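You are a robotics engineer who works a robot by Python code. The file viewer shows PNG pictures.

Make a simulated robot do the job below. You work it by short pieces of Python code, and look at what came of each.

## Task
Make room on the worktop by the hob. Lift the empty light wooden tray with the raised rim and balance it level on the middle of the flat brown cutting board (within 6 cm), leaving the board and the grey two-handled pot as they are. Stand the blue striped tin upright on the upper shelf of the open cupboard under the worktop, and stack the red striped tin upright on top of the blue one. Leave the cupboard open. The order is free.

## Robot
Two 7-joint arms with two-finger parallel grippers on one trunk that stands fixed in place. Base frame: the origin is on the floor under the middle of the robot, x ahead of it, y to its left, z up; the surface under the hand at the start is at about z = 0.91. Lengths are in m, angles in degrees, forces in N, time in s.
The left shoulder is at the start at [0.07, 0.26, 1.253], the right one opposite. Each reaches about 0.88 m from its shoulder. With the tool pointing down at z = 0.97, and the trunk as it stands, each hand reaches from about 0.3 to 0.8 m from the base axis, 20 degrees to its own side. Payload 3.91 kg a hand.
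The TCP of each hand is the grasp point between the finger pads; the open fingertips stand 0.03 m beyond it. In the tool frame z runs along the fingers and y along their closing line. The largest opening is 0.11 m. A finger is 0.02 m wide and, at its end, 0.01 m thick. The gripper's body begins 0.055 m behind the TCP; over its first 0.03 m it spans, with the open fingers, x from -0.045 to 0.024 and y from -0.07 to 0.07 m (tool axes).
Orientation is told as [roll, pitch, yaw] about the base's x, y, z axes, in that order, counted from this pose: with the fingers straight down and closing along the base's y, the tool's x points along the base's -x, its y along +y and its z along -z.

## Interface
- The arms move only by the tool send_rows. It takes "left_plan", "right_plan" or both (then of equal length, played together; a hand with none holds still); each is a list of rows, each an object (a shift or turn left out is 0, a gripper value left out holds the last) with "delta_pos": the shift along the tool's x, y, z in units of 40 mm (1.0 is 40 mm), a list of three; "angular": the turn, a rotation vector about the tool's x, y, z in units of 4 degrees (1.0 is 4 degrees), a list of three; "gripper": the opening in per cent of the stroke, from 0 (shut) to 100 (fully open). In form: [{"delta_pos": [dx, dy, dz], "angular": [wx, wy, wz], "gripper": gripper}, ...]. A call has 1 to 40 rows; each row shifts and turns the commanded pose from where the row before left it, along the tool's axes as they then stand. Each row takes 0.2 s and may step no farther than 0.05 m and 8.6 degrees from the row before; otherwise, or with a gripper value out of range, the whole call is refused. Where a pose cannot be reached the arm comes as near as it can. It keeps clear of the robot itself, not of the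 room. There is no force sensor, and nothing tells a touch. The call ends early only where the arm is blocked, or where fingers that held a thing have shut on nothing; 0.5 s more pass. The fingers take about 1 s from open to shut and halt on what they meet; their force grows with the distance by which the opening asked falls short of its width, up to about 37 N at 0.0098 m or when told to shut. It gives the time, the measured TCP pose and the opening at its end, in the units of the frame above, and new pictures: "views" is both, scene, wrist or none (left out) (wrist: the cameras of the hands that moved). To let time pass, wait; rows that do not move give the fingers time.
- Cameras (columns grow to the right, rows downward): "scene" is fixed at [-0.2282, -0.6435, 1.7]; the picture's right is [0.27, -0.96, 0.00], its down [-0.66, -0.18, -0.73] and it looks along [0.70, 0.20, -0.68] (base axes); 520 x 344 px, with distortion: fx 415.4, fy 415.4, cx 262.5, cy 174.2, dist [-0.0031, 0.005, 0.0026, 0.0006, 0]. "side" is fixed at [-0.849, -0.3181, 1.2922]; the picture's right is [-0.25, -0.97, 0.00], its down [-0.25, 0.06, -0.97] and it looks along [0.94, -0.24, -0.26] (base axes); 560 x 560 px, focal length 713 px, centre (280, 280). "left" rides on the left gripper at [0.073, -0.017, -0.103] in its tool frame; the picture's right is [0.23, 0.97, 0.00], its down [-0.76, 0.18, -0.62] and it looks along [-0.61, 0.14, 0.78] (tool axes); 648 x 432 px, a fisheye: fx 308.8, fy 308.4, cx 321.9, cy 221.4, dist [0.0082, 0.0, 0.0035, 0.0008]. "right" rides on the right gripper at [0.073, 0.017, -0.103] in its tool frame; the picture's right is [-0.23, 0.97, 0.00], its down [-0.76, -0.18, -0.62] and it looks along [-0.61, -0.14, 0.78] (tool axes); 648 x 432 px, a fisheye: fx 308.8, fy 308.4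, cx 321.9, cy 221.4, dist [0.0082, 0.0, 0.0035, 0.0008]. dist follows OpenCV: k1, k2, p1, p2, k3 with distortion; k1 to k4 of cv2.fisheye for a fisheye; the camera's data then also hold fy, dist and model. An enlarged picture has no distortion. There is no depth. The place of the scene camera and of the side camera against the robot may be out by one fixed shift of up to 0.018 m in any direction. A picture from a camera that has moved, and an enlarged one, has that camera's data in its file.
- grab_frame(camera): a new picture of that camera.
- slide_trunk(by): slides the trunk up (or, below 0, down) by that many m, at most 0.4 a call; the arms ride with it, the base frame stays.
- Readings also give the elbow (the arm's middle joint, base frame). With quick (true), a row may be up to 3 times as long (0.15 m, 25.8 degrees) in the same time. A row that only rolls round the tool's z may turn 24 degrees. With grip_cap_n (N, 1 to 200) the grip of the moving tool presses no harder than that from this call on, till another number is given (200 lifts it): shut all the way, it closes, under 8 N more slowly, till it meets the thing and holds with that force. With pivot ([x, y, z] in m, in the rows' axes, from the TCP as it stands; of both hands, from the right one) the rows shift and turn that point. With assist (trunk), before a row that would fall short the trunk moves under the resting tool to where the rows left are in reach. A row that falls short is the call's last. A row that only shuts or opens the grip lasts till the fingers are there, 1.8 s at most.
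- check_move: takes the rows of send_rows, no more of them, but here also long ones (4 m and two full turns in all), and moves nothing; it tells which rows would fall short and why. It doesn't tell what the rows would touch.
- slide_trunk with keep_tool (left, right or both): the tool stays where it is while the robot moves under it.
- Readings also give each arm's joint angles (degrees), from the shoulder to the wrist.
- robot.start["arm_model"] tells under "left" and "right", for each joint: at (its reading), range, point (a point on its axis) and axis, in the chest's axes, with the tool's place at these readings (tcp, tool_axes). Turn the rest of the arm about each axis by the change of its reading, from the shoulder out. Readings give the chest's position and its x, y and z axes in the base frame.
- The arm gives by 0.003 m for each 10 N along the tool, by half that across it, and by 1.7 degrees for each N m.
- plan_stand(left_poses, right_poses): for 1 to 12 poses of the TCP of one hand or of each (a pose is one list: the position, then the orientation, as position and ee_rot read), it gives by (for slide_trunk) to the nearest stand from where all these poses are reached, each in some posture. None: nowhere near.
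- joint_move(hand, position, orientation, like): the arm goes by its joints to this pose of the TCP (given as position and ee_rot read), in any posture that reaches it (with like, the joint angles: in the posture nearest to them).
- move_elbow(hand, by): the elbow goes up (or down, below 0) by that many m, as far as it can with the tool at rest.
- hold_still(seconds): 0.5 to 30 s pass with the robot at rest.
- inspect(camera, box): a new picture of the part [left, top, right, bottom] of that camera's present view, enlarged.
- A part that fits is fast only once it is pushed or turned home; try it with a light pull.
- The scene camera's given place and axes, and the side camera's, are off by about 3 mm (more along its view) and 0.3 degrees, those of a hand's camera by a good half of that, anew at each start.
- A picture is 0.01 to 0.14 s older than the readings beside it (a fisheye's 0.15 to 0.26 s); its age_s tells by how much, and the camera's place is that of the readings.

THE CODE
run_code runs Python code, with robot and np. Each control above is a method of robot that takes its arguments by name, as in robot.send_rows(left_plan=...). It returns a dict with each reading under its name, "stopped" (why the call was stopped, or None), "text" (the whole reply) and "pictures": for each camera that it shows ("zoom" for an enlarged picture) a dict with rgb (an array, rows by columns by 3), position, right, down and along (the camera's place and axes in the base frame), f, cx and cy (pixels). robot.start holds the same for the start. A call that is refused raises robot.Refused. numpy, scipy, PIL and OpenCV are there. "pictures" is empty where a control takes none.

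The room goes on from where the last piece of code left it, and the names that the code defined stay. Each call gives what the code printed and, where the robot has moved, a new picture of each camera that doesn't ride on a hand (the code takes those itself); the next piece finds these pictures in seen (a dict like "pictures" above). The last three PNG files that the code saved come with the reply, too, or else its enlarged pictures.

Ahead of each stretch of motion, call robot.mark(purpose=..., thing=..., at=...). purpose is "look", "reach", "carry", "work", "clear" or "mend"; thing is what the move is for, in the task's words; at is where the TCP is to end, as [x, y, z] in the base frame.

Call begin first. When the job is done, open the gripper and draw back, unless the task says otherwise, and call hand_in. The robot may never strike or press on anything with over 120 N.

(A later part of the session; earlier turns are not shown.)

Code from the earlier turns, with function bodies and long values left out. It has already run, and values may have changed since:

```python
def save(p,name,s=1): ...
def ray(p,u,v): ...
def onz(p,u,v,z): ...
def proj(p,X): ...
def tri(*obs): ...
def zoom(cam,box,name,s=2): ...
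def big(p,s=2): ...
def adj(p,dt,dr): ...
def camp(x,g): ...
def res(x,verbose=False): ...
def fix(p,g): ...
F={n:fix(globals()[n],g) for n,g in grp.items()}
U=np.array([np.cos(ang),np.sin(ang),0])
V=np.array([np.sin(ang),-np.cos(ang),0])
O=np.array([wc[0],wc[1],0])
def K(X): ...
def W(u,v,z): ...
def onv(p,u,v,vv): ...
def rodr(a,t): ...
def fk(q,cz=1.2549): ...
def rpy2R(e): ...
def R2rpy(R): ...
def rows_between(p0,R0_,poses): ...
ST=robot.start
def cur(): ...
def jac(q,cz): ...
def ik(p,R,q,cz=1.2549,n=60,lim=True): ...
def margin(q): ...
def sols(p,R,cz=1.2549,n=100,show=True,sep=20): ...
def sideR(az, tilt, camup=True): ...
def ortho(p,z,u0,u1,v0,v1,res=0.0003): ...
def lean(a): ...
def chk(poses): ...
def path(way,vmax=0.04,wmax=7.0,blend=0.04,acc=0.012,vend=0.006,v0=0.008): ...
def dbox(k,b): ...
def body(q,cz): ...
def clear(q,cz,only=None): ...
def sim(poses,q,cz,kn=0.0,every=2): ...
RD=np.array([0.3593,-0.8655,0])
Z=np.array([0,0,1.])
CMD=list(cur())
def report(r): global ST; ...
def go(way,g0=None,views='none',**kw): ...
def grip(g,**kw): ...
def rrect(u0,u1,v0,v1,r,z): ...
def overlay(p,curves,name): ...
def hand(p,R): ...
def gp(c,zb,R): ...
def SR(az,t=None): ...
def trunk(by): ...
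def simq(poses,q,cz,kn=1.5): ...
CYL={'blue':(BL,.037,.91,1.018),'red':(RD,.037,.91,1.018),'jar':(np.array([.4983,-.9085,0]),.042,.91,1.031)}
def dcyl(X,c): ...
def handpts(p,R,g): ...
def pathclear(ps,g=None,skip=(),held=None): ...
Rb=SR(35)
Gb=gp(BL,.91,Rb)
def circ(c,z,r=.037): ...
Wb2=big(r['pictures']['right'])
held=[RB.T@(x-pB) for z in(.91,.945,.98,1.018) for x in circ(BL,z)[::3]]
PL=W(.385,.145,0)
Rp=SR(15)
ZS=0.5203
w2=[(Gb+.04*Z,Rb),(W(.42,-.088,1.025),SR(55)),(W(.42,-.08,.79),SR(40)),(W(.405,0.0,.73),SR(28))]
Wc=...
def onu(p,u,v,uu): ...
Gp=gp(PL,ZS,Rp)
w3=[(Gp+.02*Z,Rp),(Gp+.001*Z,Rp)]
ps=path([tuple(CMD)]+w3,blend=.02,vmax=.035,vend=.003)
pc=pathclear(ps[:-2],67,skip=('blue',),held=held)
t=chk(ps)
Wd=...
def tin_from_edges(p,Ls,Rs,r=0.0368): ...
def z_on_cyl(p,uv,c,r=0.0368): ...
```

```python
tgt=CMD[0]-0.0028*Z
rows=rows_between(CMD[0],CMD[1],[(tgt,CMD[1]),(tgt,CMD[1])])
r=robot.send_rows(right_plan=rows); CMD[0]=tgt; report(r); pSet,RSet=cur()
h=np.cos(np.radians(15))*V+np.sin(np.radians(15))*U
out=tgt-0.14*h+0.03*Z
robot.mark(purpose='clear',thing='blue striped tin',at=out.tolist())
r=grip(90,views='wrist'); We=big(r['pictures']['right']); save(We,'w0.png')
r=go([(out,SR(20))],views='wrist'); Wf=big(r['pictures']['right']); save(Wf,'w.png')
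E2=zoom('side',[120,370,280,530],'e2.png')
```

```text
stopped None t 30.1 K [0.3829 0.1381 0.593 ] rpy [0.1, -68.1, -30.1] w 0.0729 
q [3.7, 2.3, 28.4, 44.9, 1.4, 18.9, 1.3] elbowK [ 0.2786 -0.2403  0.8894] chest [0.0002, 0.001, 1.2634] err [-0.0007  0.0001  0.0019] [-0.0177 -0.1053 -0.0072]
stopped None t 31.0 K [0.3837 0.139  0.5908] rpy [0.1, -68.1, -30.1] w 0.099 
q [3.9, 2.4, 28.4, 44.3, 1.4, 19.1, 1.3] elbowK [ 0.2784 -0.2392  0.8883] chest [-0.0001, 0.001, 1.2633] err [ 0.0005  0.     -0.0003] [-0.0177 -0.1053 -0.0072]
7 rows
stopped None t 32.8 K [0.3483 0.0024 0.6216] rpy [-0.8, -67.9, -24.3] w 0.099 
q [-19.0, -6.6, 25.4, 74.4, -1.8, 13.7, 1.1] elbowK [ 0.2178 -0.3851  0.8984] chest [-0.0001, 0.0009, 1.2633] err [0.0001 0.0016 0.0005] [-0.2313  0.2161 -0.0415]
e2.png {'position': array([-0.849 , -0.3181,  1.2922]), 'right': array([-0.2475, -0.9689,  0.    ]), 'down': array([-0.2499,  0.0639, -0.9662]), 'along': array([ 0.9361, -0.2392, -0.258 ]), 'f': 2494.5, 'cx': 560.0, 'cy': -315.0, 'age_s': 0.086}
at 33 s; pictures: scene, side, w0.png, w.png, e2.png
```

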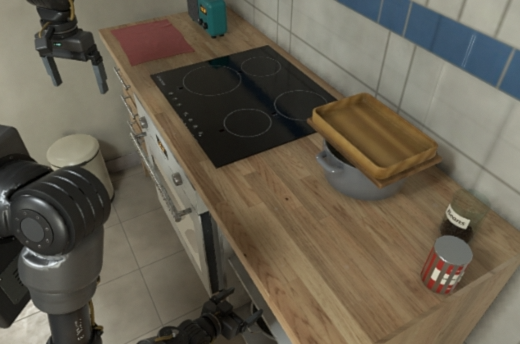

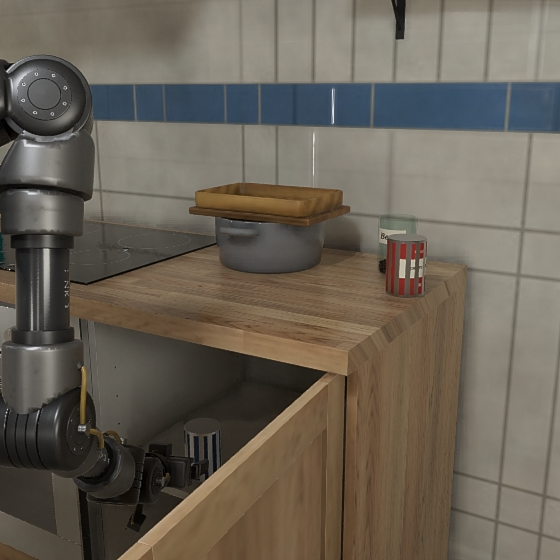

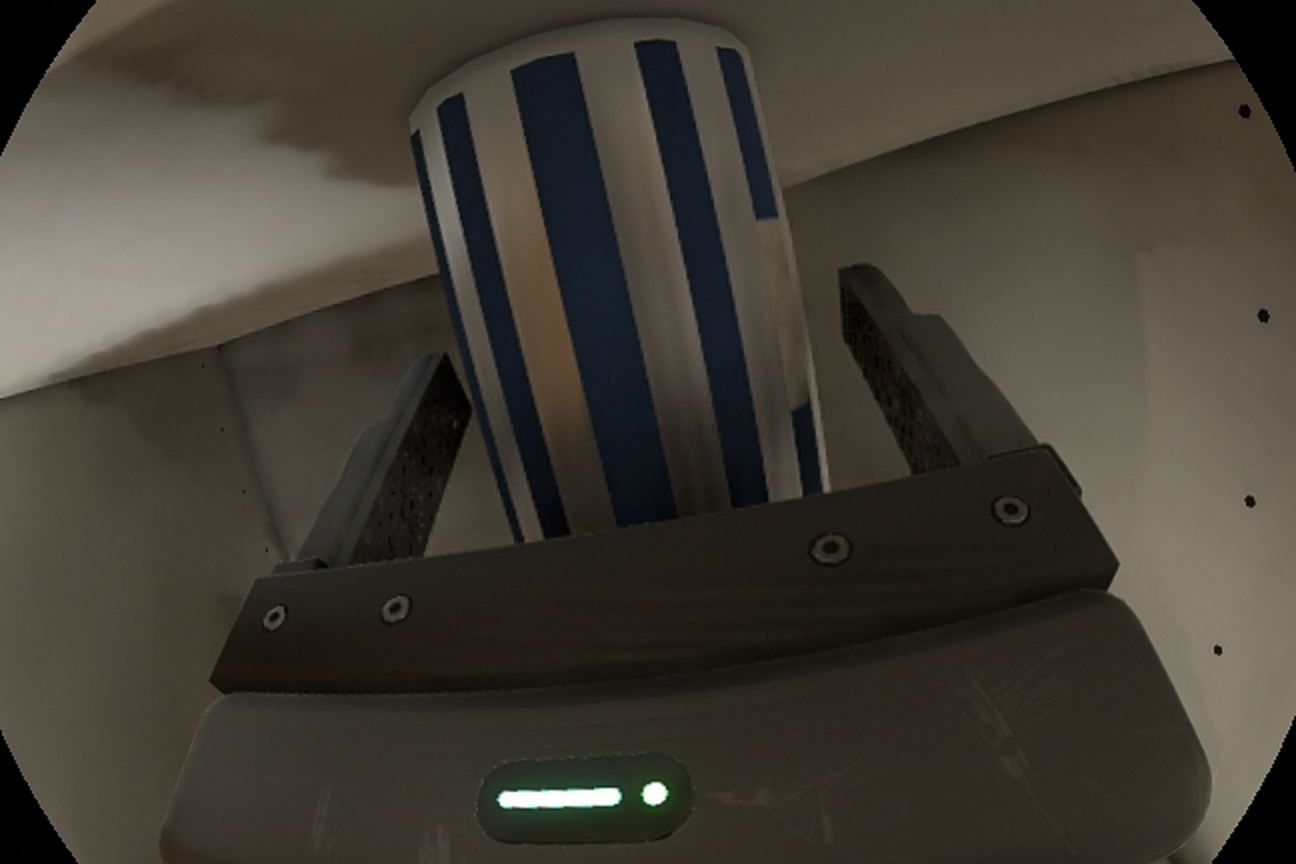

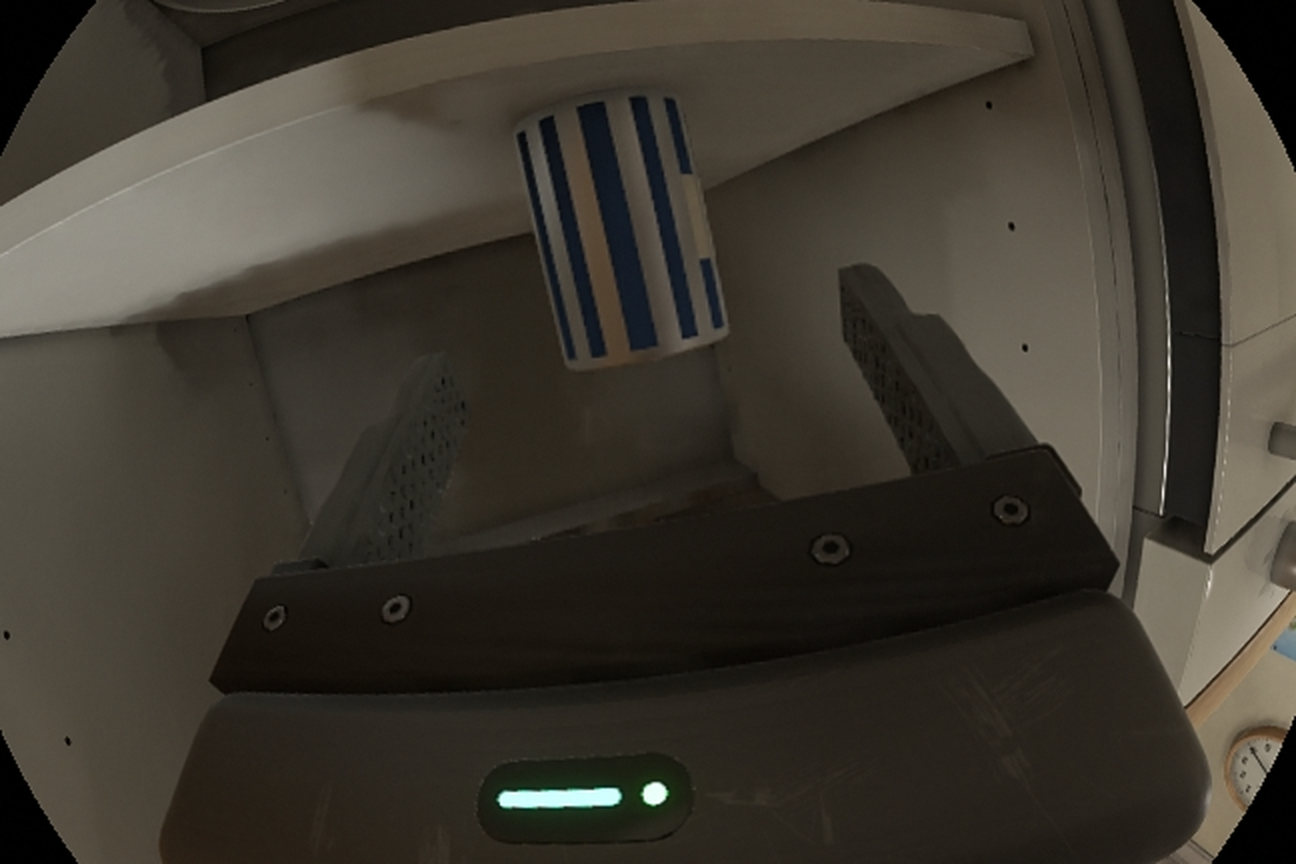

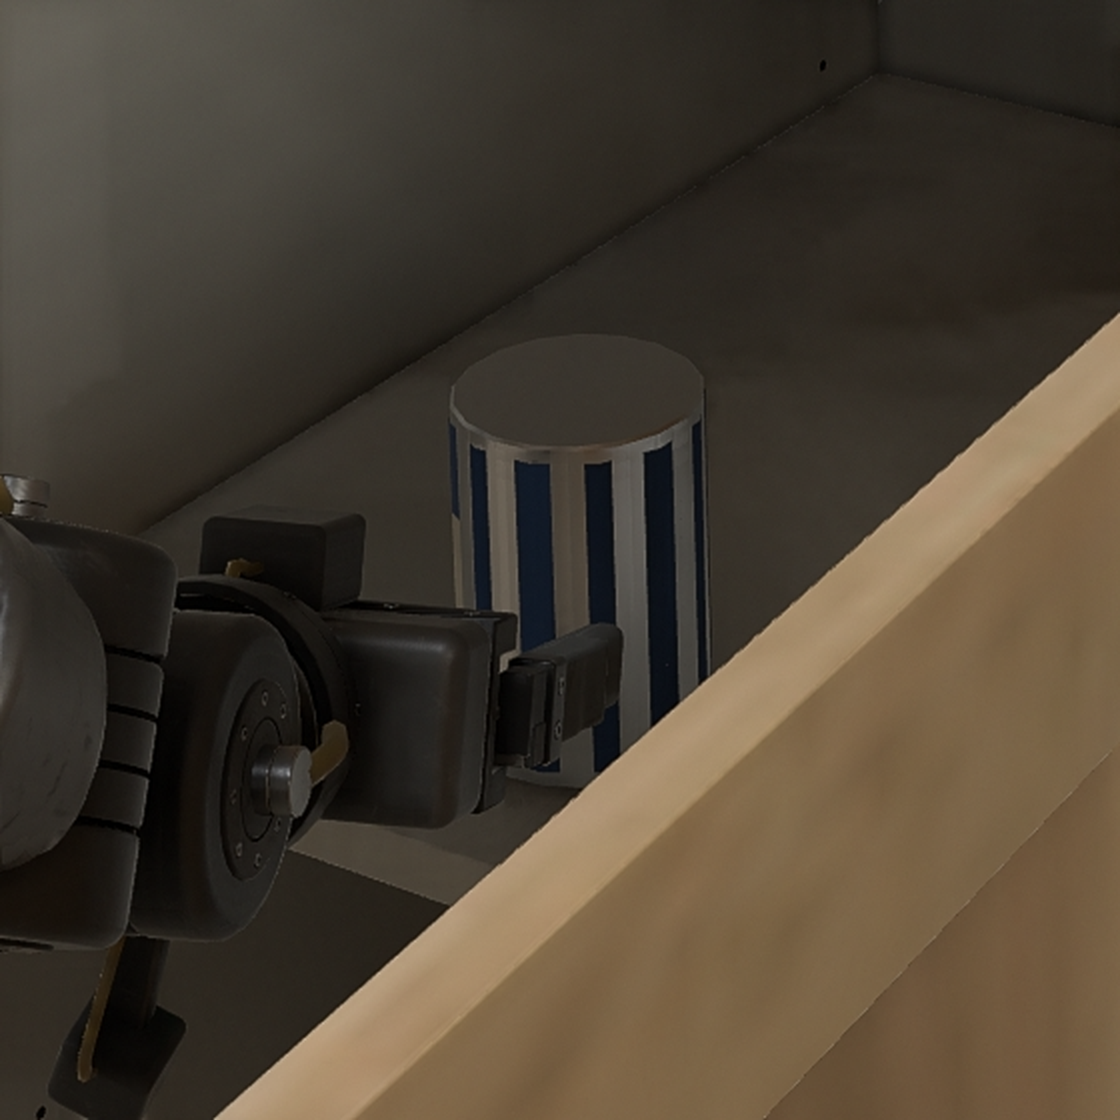

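```python
c,e=tin_from_edges(We,[(410,132),(457,340),(514,540)],[(755,78),(782,215),(830,485)]); print(K(c),e,z_on_cyl(We,(572,23),c)); BLs_cam=c
c,e=tin_from_edges(Wf,[(515,135),(564,358)],[(684,112),(729,325)]); print(K(c),e,z_on_cyl(Wf,(600,90),c),z_on_cyl(Wf,(650,361),c))
print('side top',K(onz(fix(E2,'side'),577,390,0.6255)))
Rr=SR(0); Gr=gp(RD,.91,Rr)
robot.mark(purpose='reach',thing='red striped tin',at=Gr.tolist())
r=trunk(0.11); qn=np.array(ST['right_joint angles']); cz2=ST['chest position'][2]
CYL['blue']=(W(.385,.146,0),.037,.519,.626)
for (ue,ve,aze) in[(.40,-.105,52),(.42,-.105,55),(.38,-.10,45)]:
    w4=[(W(ue,ve+.01,.79),SR(aze-14),90),(W(ue,ve,1.02),SR(aze),90),(W(.06,.17,1.02),SR(5),100),(Gr-.06*Rr[:,2],Rr,100),(Gr,Rr,100)]
    ps=path([(CMD[0],CMD[1],90)]+w4); Q2,g=simq(ps,qn,cz2,4); print(ue,aze,len(ps),g,Q2.min(0).round(),Q2.max(0).round(),Q2[-1].round(),np.abs(np.diff(Q2,axis=0)).max(),chk(ps)); print(pathclear(ps[:-5]),pathclear(ps[-5:])); print(min(clear(q,cz2,('upper','fore')) for q in Q2))
```

```text
[0.3864 0.1474 0.    ] [-0.0001 -0.      0.0001 -0.0002  0.0006 -0.0004] 0.521358532435637
[0.3862 0.1465 0.    ] [-0.0002  0.0002  0.0001 -0.0001] 0.5213614035141756 0.6283195654732237
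side top [0.3874 0.1474 0.6255]
stopped None t 34.8 K [0.3486 0.0034 0.7312] rpy [-0.9, -68.0, -24.3] w 0.099 
q [-19.0, -6.8, 25.8, 74.4, -2.1, 13.7, 0.8] elbowK [ 0.2175 -0.3893  1.0073] chest [0.0002, 0.0002, 1.3745] err [0.001  0.0011 0.0001] [-0.3064  0.1406 -0.1345]
0.4 52 27 True [-51.  -7.  14.  71. -18. -22.  -2.] [-18.  41.  48. 140.  -3.  13.  51.] [-18.  41.  39.  71. -10. -15.  45.] 9.02093361311087 every row is in reach
{'top': (0.033, 'finger', 5), 'rwall': (0.092, 'cam', 21), 'rail': (0.076, 'body', 0), 'red': (0.048, 'finger', 21)} {'top': (0.02, 'cam', 4), 'rwall': (0.063, 'cam', 4), 'rail': (0.059, 'cam', 4), 'red': (0.017, 'body', 4), 'jar': (0.062, 'finger', 4)}
(np.float64(0.08890580333299375), 'fore', 'top')
0.42 55 28 True [-50.  -7.  12.  71. -20. -24.  -3.] [-18.  41.  49. 140.  -3.  13.  51.] [-18.  41.  39.  71. -10. -15.  45.] 8.897767937797184 every row is in reach
{'top': (0.032, 'finger', 6), 'rwall': (0.092, 'cam', 22), 'rail': (0.076, 'body', 0), 'red': (0.047, 'finger', 22)} {'top': (0.02, 'cam', 4), 'rwall': (0.063, 'cam', 4), 'rail': (0.059, 'cam', 4), 'red': (0.017, 'body', 4), 'jar': (0.062, 'finger', 4)}
(np.float64(0.08890586009237628), 'fore', 'top')
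0.38 45 27 True [-51. -10.  15.  71. -14. -23.  -2.] [-18.  42.  48. 141.  -3.  13.  51.] [-18.  42.  39.  71.  -9. -15.  46.] 8.968342488295306 every row is in reach
{'top': (0.031, 'finger', 5), 'rwall': (0.091, 'cam', 21), 'rail': (0.076, 'finger', 5), 'red': (0.045, 'finger', 21)} {'top': (0.02, 'cam', 4), 'rwall': (0.063, 'cam', 4), 'rail': (0.059, 'cam', 4), 'red': (0.017, 'body', 4), 'jar': (0.062, 'finger', 4)}
(np.float64(0.08890515958956896), 'fore', 'top')
at 35 s; pictures: scene, side
```

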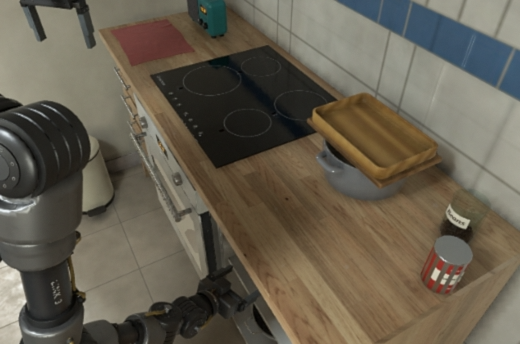

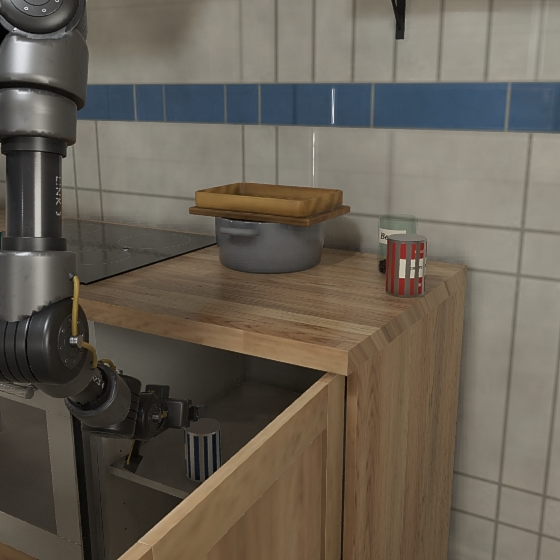

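```python
Rr=SR(-8); Gr=gp(RD+np.array([0.0008,0,0]),.91,Rr)
w4=[(W(.40,-.095,.79),SR(38),90),(W(.40,-.105,1.02),SR(52),90),(W(.075,.19,1.02),SR(-3),100),(Gr-.06*Rr[:,2],Rr,100),(Gr,Rr,100)]
ps=path([(CMD[0],CMD[1],90)]+w4); Q2,g=simq(ps,qn,cz2,4); t=chk(ps); pc=pathclear(ps); print(len(ps),g,Q2.min(0).round(),Q2.max(0).round(),t,pc)
if min(v[0] for v in pc.values())>0.012 and 'every' in t and g:
    r=go(w4,g0=90,views='wrist'); Wg=big(r['pictures']['right']); save(Wg,'w.png')
    E3=zoom('scene',[340,180,520,340],'e3.png')
```

```text
27 True [-48.  -7.  14.  74. -18. -32.  -2.] [-14.  38.  46. 140.  -3.  13.  45.] every row is in reach {'top': (0.02, 'cam', 26), 'rwall': (0.071, 'cam', 26), 'rail': (0.059, 'cam', 26), 'red': (0.016, 'body', 26), 'jar': (0.052, 'finger', 26)}
27 rows
stopped None t 40.7 K [0.0419 0.3301 0.9828] rpy [0.5, -68.0, -53.7] w 0.1088 
q [-13.6, 37.4, 39.8, 74.3, -3.7, -23.8, 40.7] elbowK [ 0.0612 -0.1529  1.0863] chest [-0.0002, 0.0, 1.375] err [-0.0007 -0.0003  0.0002] [ 0.1118 -0.1503 -0.2364]
e3.png {'position': array([-0.2282, -0.6435,  1.7   ]), 'right': array([ 0.2703, -0.9628,  0.    ]), 'down': array([-0.6588, -0.185 , -0.7292]), 'along': array([ 0.7021,  0.1971, -0.6843]), 'f': 900.7, 'cx': -56.1, 'cy': -11.8, 'age_s': 0.049}
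at 41 s; pictures: scene, side, w.png, e3.png
```

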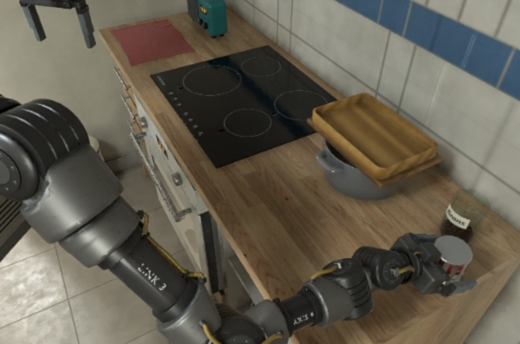

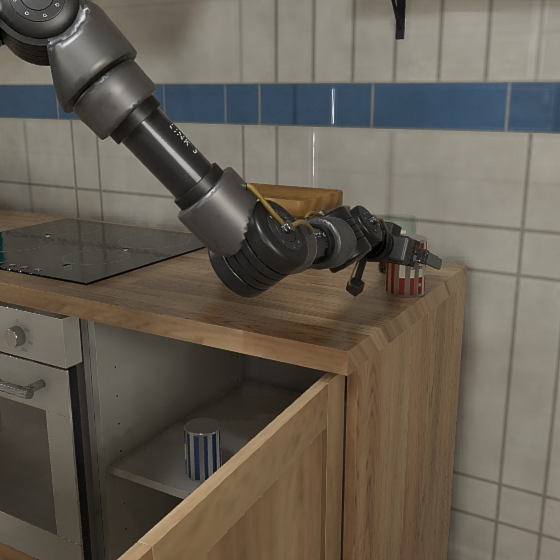

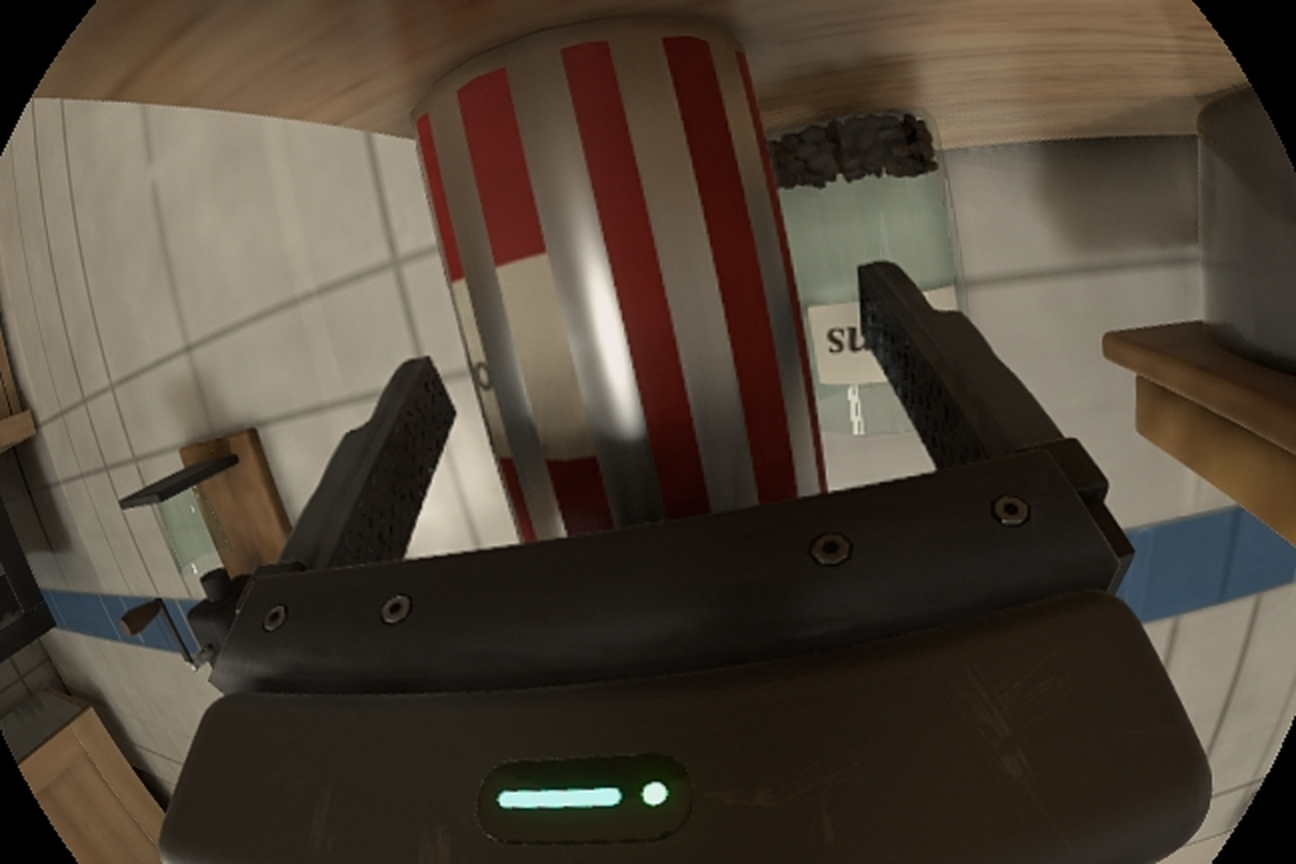

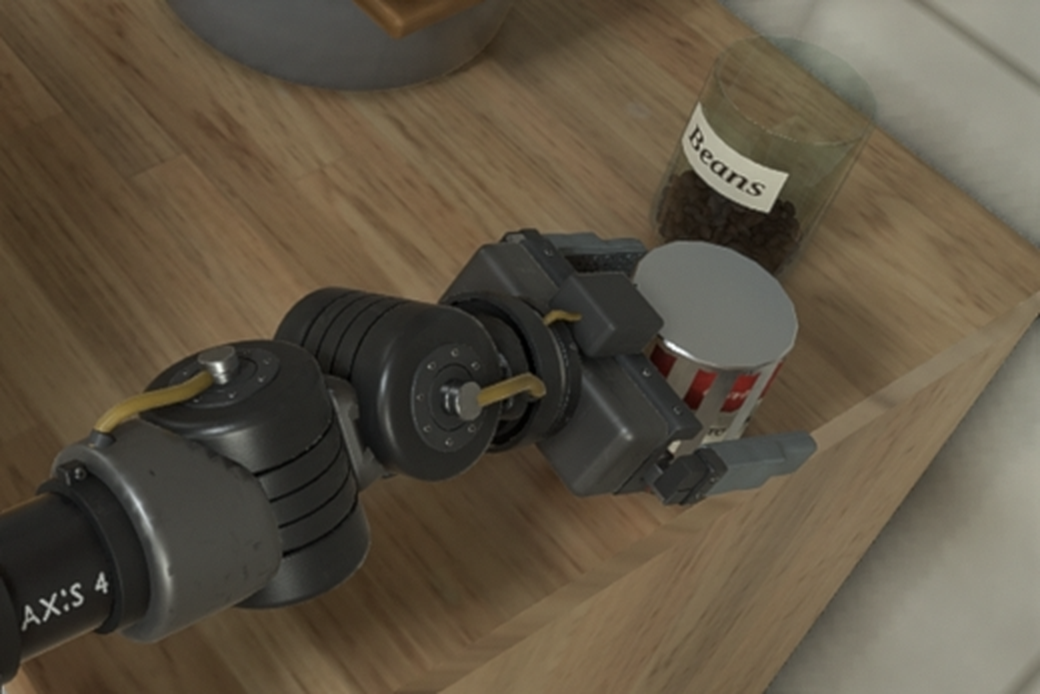

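```python
r=grip(0,views='wrist'); Wh=big(r['pictures']['right']); save(Wh,'w.png'); pR,RR_=cur()
```

```text
stopped None t 41.9 K [0.0419 0.3299 0.9838] rpy [0.5, -68.0, -53.7] w 0.0725 
q [-13.6, 37.5, 39.8, 74.4, -3.7, -24.0, 40.8] elbowK [ 0.0612 -0.1529  1.0863] chest [-0.0003, -0.0001, 1.375] err [-0.0009 -0.0001  0.0012] [ 0.1118 -0.1503 -0.2364]
at 42 s; pictures: scene, side, w.png
```

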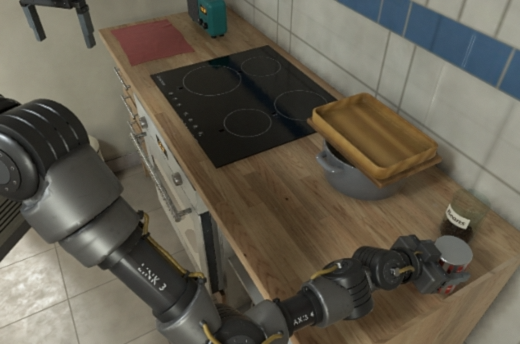

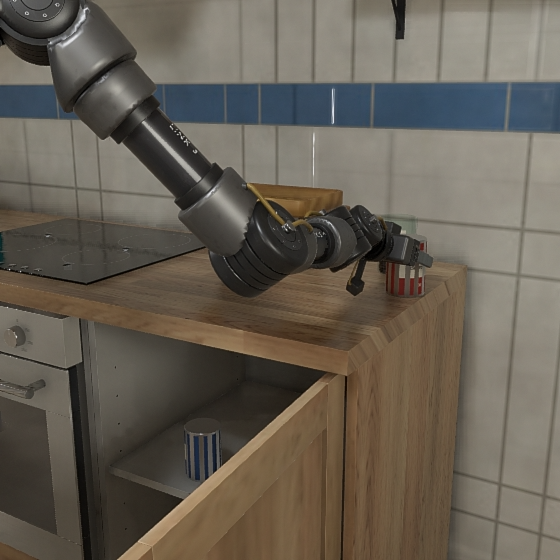

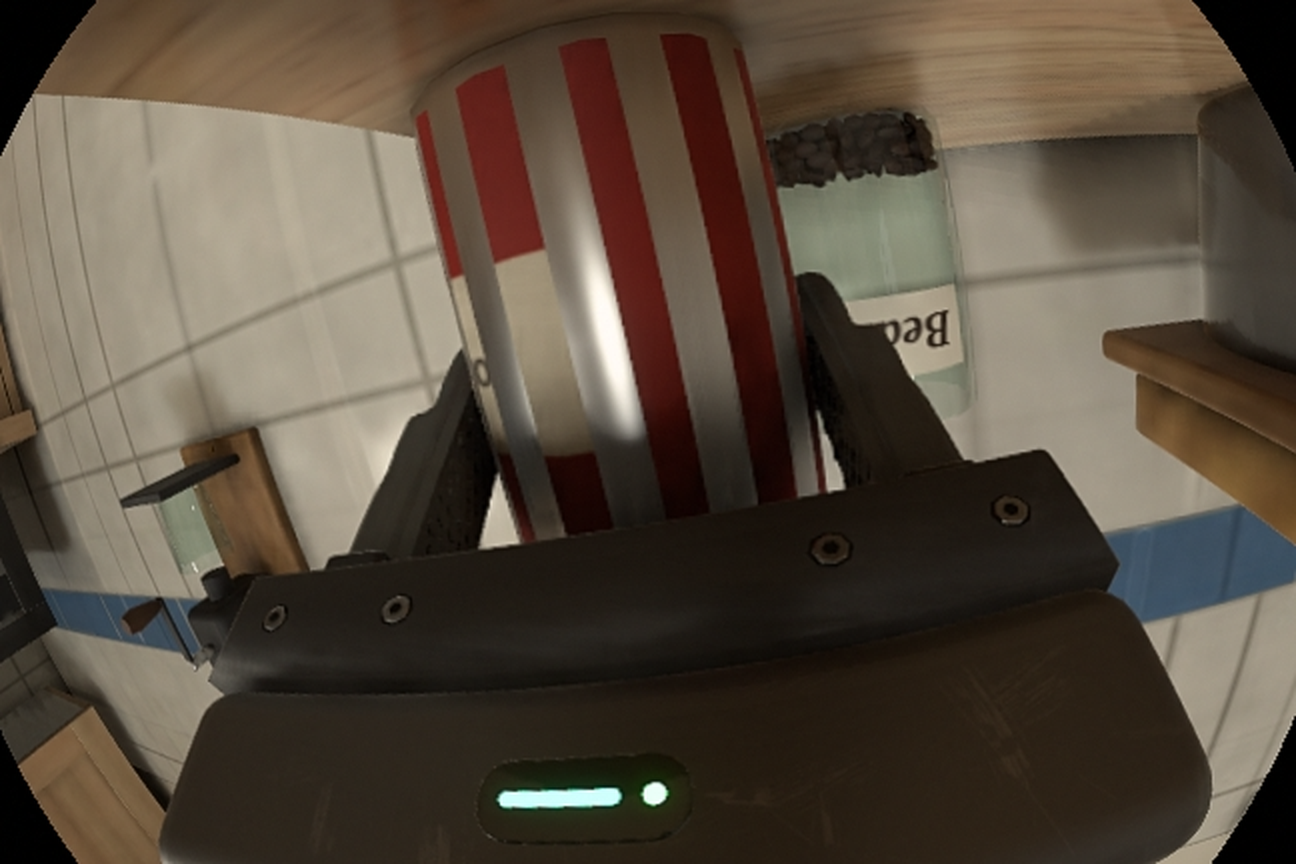

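```python
c,e=tin_from_edges(Wh,[(414,118),(461,340),(521,540)],[(746,65),(780,210),(827,485)]); print(K(c),e,z_on_cyl(Wh,(570,19),c))
offR=RR_.T@(np.array([c[0],c[1],.911])-pR); print(offR)
held=[RR_.T@(x-pR) for z in(.911,.945,.98,1.018) for x in circ(c,z)[::3]]
ZT=0.6275
Gs=np.array([BLs_cam[0],BLs_cam[1],ZT])-Rp@offR; print(K(Gs))
qn=np.array(ST['right_joint angles'])
w5=[(Gr+.045*Z,Rr),(W(.42,-.092,1.025),SR(55)),(W(.42,-.085,.79),SR(40)),(W(.40,-0.01,.72),SR(26)),(Gs+.014*Z,Rp)]
ps=path([tuple(CMD)]+w5); Q2,g=simq(ps,qn,cz2,4); t=chk(ps); pc=pathclear(ps[3:],67,skip=('red',),held=held); print(len(ps),g,Q2.min(0).round(),Q2.max(0).round(),t,pc,min(clear(q,cz2,('upper','fore')) for q in Q2))
if min(v[0] for k,v in pc.items() if k!='blue')>0.022 and pc['blue'][0]>0.012 and 'every' in t and g:
    robot.mark(purpose='carry',thing='red striped tin',at=Gs.tolist())
    r=go(w5,views='wrist'); Wi=big(r['pictures']['right']); save(Wi,'w.png')
    E2=zoom('side',[90,320,290,520],'e2.png')
```

```text
[0.0389 0.3441 0.    ] [-0.0003  0.0004 -0.0001  0.0002  0.0001 -0.0003] 0.9094365661961662
[ 0.062  -0.0012  0.0407]
[0.3838 0.133  0.7003]
30 True [-41.  -9.  18.  51. -29. -30.  -5.] [  1.  38.  45. 140.   1.  15.  45.] every row is in reach {'top': (0.03, 'finger', 15), 'rwall': (0.088, 'tin', 0), 'rail': (0.045, 'wrist', 26), 'board': (0.067, 'finger', 1), 'blue': (0.015, 'tin', 26)} (np.float64(0.036778841637512126), 'fore', 'top')
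30 rows
stopped None t 48.5 K [0.3861 0.1327 0.7145] rpy [0.5, -67.9, -30.6] w 0.0725 
q [1.0, 0.6, 28.3, 52.2, 1.6, 14.6, 1.3] elbowK [ 0.278  -0.2582  0.9945] chest [0.0002, -0.0002, 1.3744] err [0.0013 0.0018 0.0002] [ 0.2125 -0.0084 -0.1366]
e2.png {'position': array([-0.849 , -0.3181,  1.2922]), 'right': array([-0.2475, -0.9689,  0.    ]), 'down': array([-0.2499,  0.0639, -0.9662]), 'along': array([ 0.9361, -0.2392, -0.258 ]), 'f': 1995.6, 'cx': 532.0, 'cy': -112.0, 'age_s': 0.083}
at 48 s; pictures: scene, side, w.png, e2.png
```

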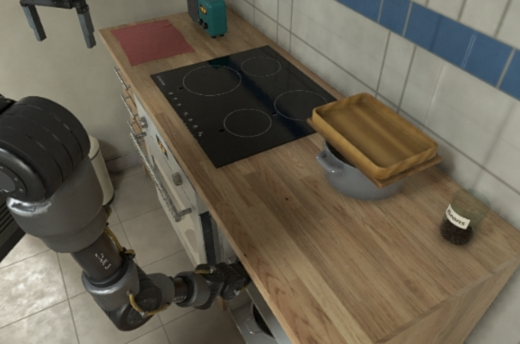

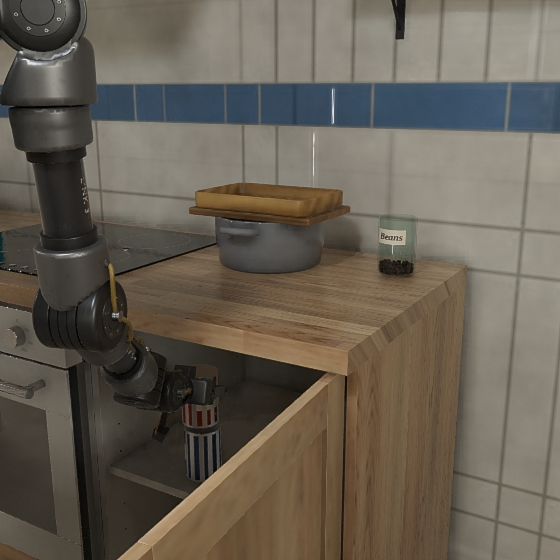

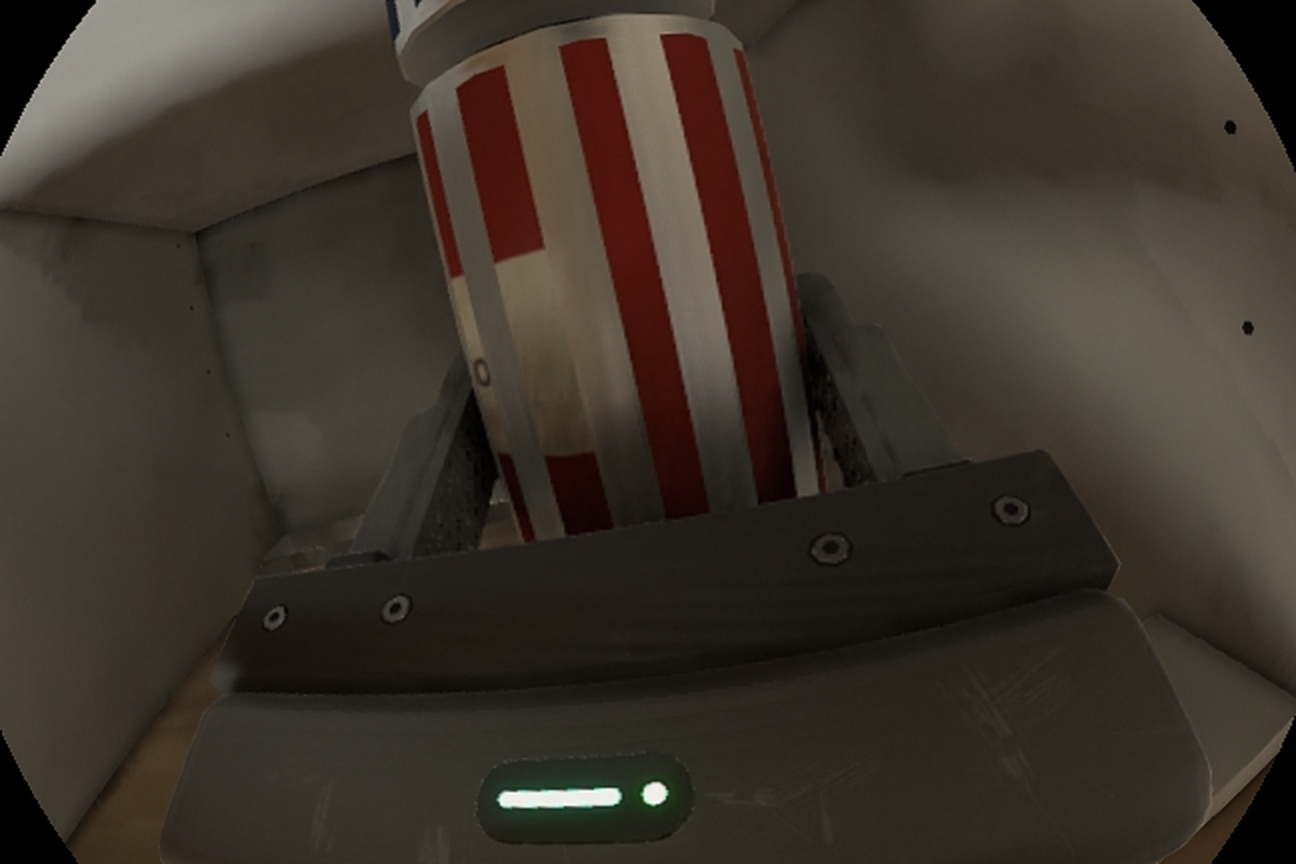

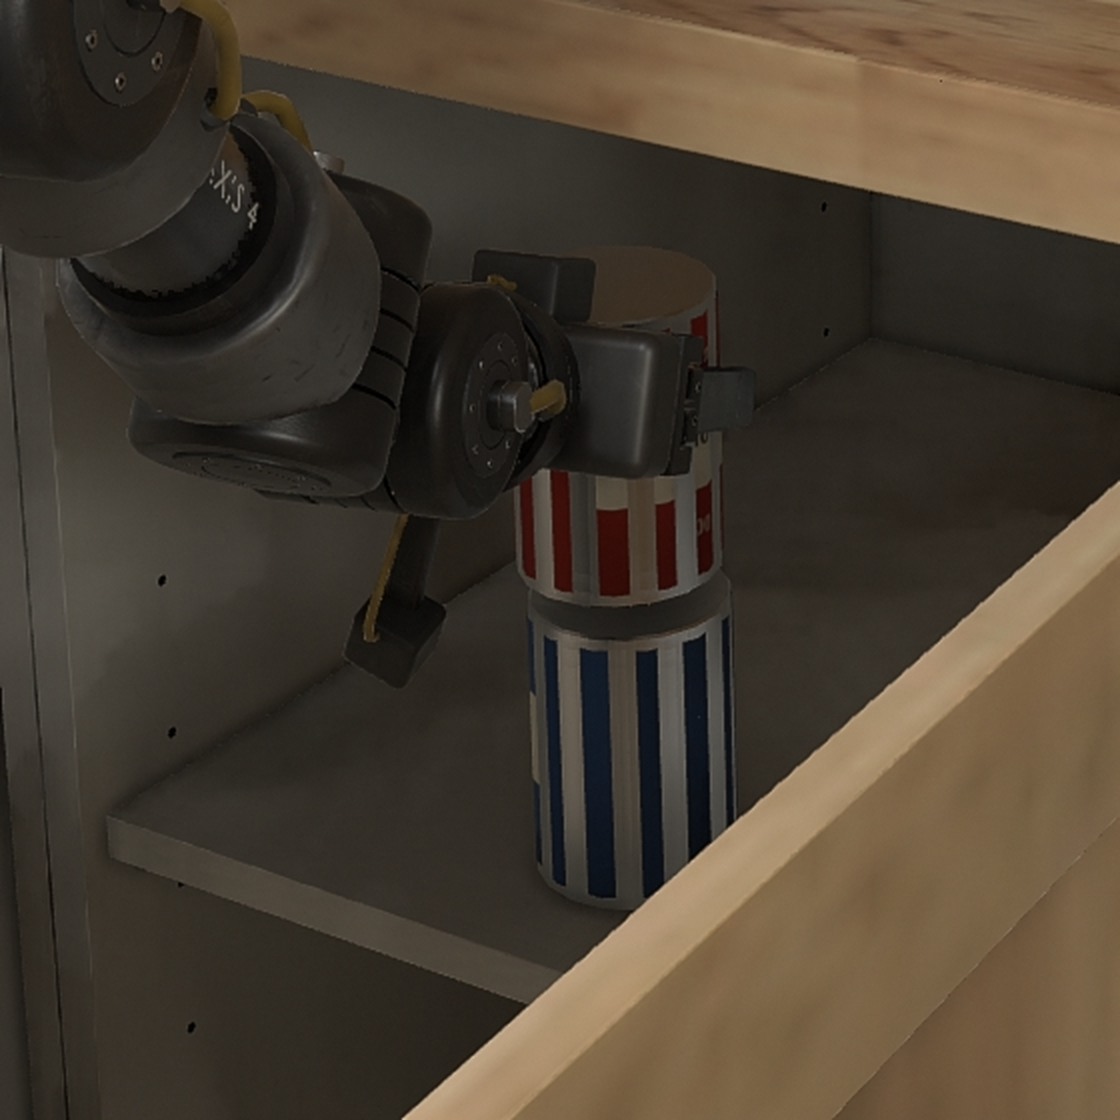

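```python
S2=fix(E2,'side')
def centre(obs):
    A=[];b=[]
    for p,l,r_ in obs:
        o,d1=ray(p,*l);_,d2=ray(p,*r_); d=d1[:2]/np.linalg.norm(d1[:2])+d2[:2]/np.linalg.norm(d2[:2]); n=np.array([-d[1],d[0]]);n/=np.linalg.norm(n);A.append(n);b.append(n@o[:2])
    return np.array([*np.linalg.solve(np.array(A),np.array(b)),0])
cb=centre([(S2,(527.5,620),(732,615)),(Wi,(394,40),(714.5,2))]); cr=centre([(S2,(516,555),(722.5,555)),(Wi,(414,120),(746,65))])
print(K(cb),K(cr),K(cb)-K(cr))
print('z blue top',z_on_cyl(S2,(630,641),cb),'z red bottom',z_on_cyl(S2,(620,606),cr))
```

```text
[0.386  0.1454 0.    ] [0.3879 0.1428 0.    ] [-0.0018  0.0026  0.    ]
z blue top 0.6261376408406816 z red bottom 0.6403773783372543
at 48 s; pictures: none, as the robot has not moved
```

```python
tgt=W(.3838,.1356,.6990)
r=go([(tgt,Rp)],vmax=.008,acc=.004,v0=.003,vend=.002,views='wrist'); Wj=big(r['pictures']['right']); save(Wj,'w.png')
E2=zoom('side',[140,350,280,490],'e2.png')
```

```text
4 rows
stopped None t 49.6 K [0.3835 0.1352 0.7019] rpy [0.3, -68.0, -30.4] w 0.0725 
q [3.5, 2.1, 28.4, 44.9, 1.5, 18.9, 1.5] elbowK [ 0.2799 -0.2389  0.9956] chest [0.0004, 0.0006, 1.3736] err [-0.0005  0.0001  0.0029] [ 0.0971 -0.0565 -0.1218]
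e2.png {'position': array([-0.849 , -0.3181,  1.2922]), 'right': array([-0.2475, -0.9689,  0.    ]), 'down': array([-0.2499,  0.0639, -0.9662]), 'along': array([ 0.9361, -0.2392, -0.258 ]), 'f': 2850.8, 'cx': 560.0, 'cy': -280.0, 'age_s': 0.034}
at 50 s; pictures: scene, side, w.png, e2.png
```

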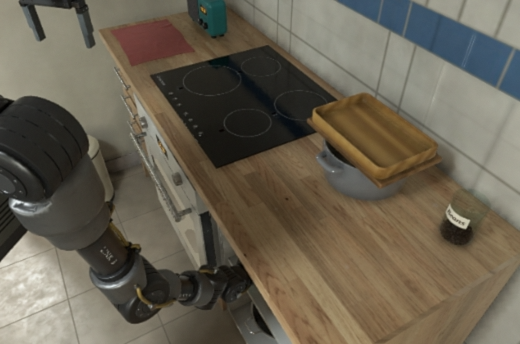

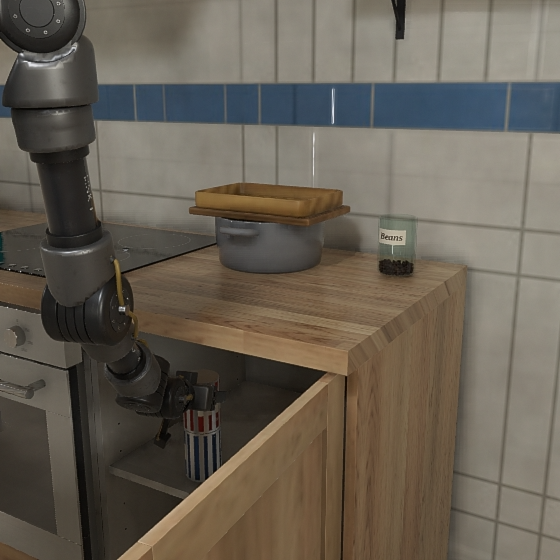

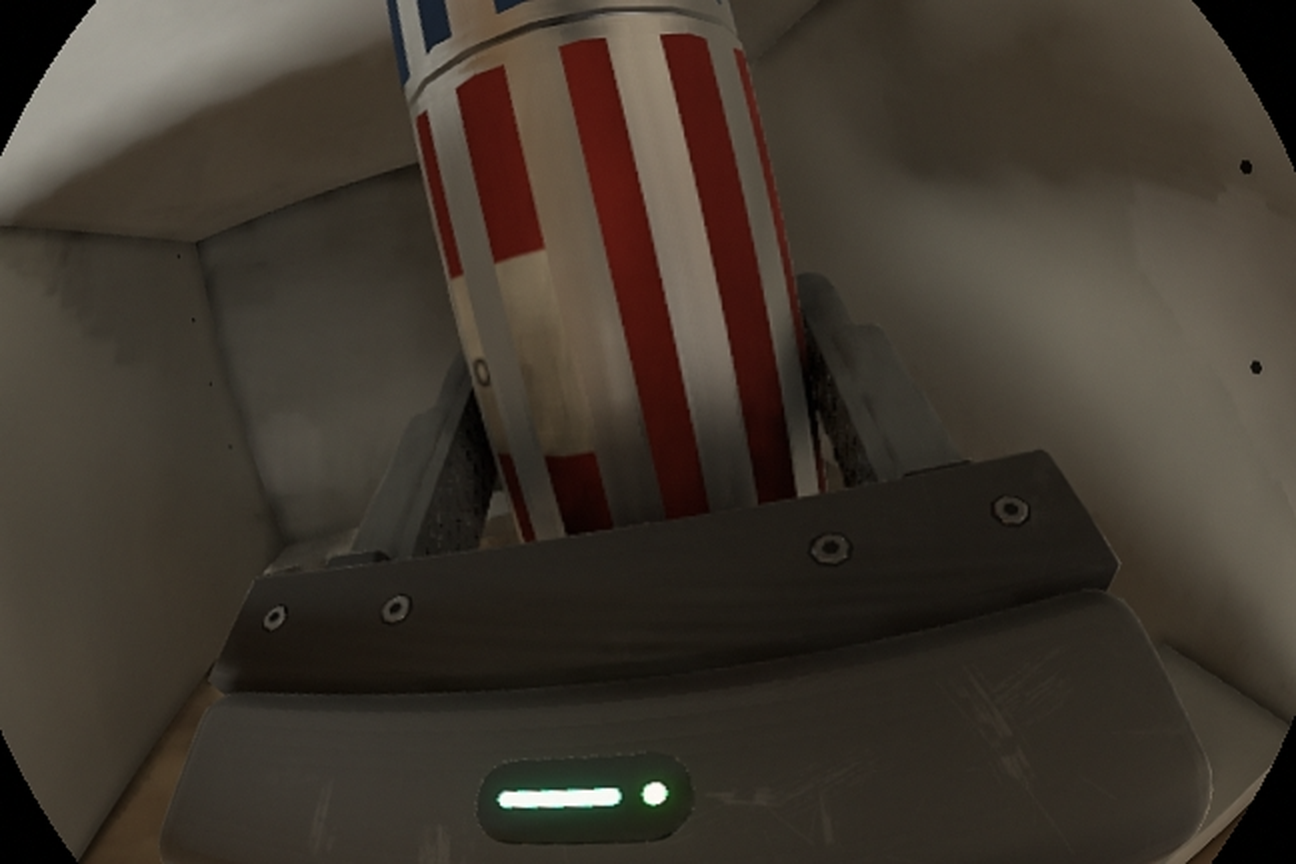

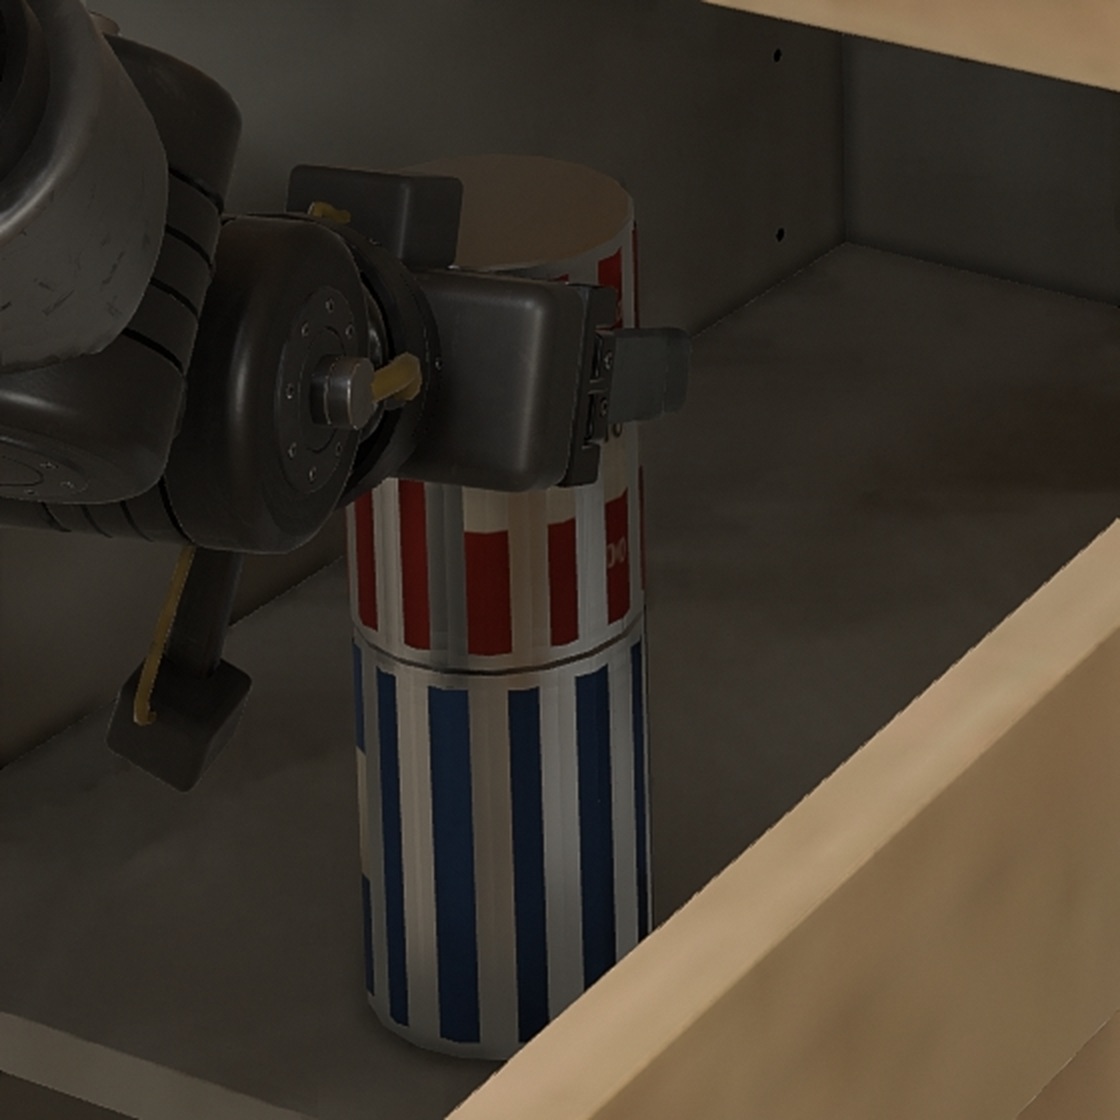

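```python
out=CMD[0]-0.21*h+0.025*Z
print(chk([(out,Rp)]))
robot.mark(purpose='clear',thing='red striped tin',at=out.tolist())
r=grip(100)
r=go([(out,Rp)],views='wrist'); Wk=big(r['pictures']['right']); save(Wk,'w.png')
E2=zoom('side',[100,160,460,520],'e2.png'); E3=zoom('scene',[290,70,490,250],'e3.png')
overlay(fix(E3,'scene'),[rrect(.248,.527,.320,.510,.02,1.069),rrect(.24,.535,.318,.512,.002,1.035)],'e3.png')
```

```text
every row is in reach
stopped None t 50.6 K [0.3849 0.1355 0.6994] rpy [0.4, -68.0, -30.4] w 0.11 
q [3.7, 2.1, 28.3, 44.5, 1.6, 19.2, 1.4] elbowK [ 0.2792 -0.2408  0.9962] chest [0.0008, 0.0001, 1.3734] err [0.0007 0.0009 0.0004] [ 0.1295 -0.0754 -0.0291]
9 rows
stopped None t 52.9 K [ 0.33   -0.0671  0.725 ] rpy [0.3, -68.0, -30.4] w 0.11 
q [-26.1, -9.7, 17.4, 76.2, 10.3, 19.0, 6.7] elbowK [ 0.2056 -0.4334  1.025 ] chest [0.0001, -0.0004, 1.3745] err [0.0005 0.0003 0.001 ] [ 0.0971 -0.0565 -0.1218]
e2.png {'position': array([-0.849 , -0.3181,  1.2922]), 'right': array([-0.2475, -0.9689,  0.    ]), 'down': array([-0.2499,  0.0639, -0.9662]), 'along': array([ 0.9361, -0.2392, -0.258 ]), 'f': 1108.6, 'cx': 280.0, 'cy': 186.7, 'age_s': 0.07}
e3.png {'position': array([-0.2282, -0.6435,  1.7   ]), 'right': array([ 0.2703, -0.9628,  0.    ]), 'down': array([-0.6588, -0.185 , -0.7292]), 'along': array([ 0.7021,  0.1971, -0.6843]), 'f': 798.4, 'cx': 14.7, 'cy': 201.2, 'age_s': 0.043}
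at 53 s; pictures: scene, side, w.png, e2.png, e3.png
```

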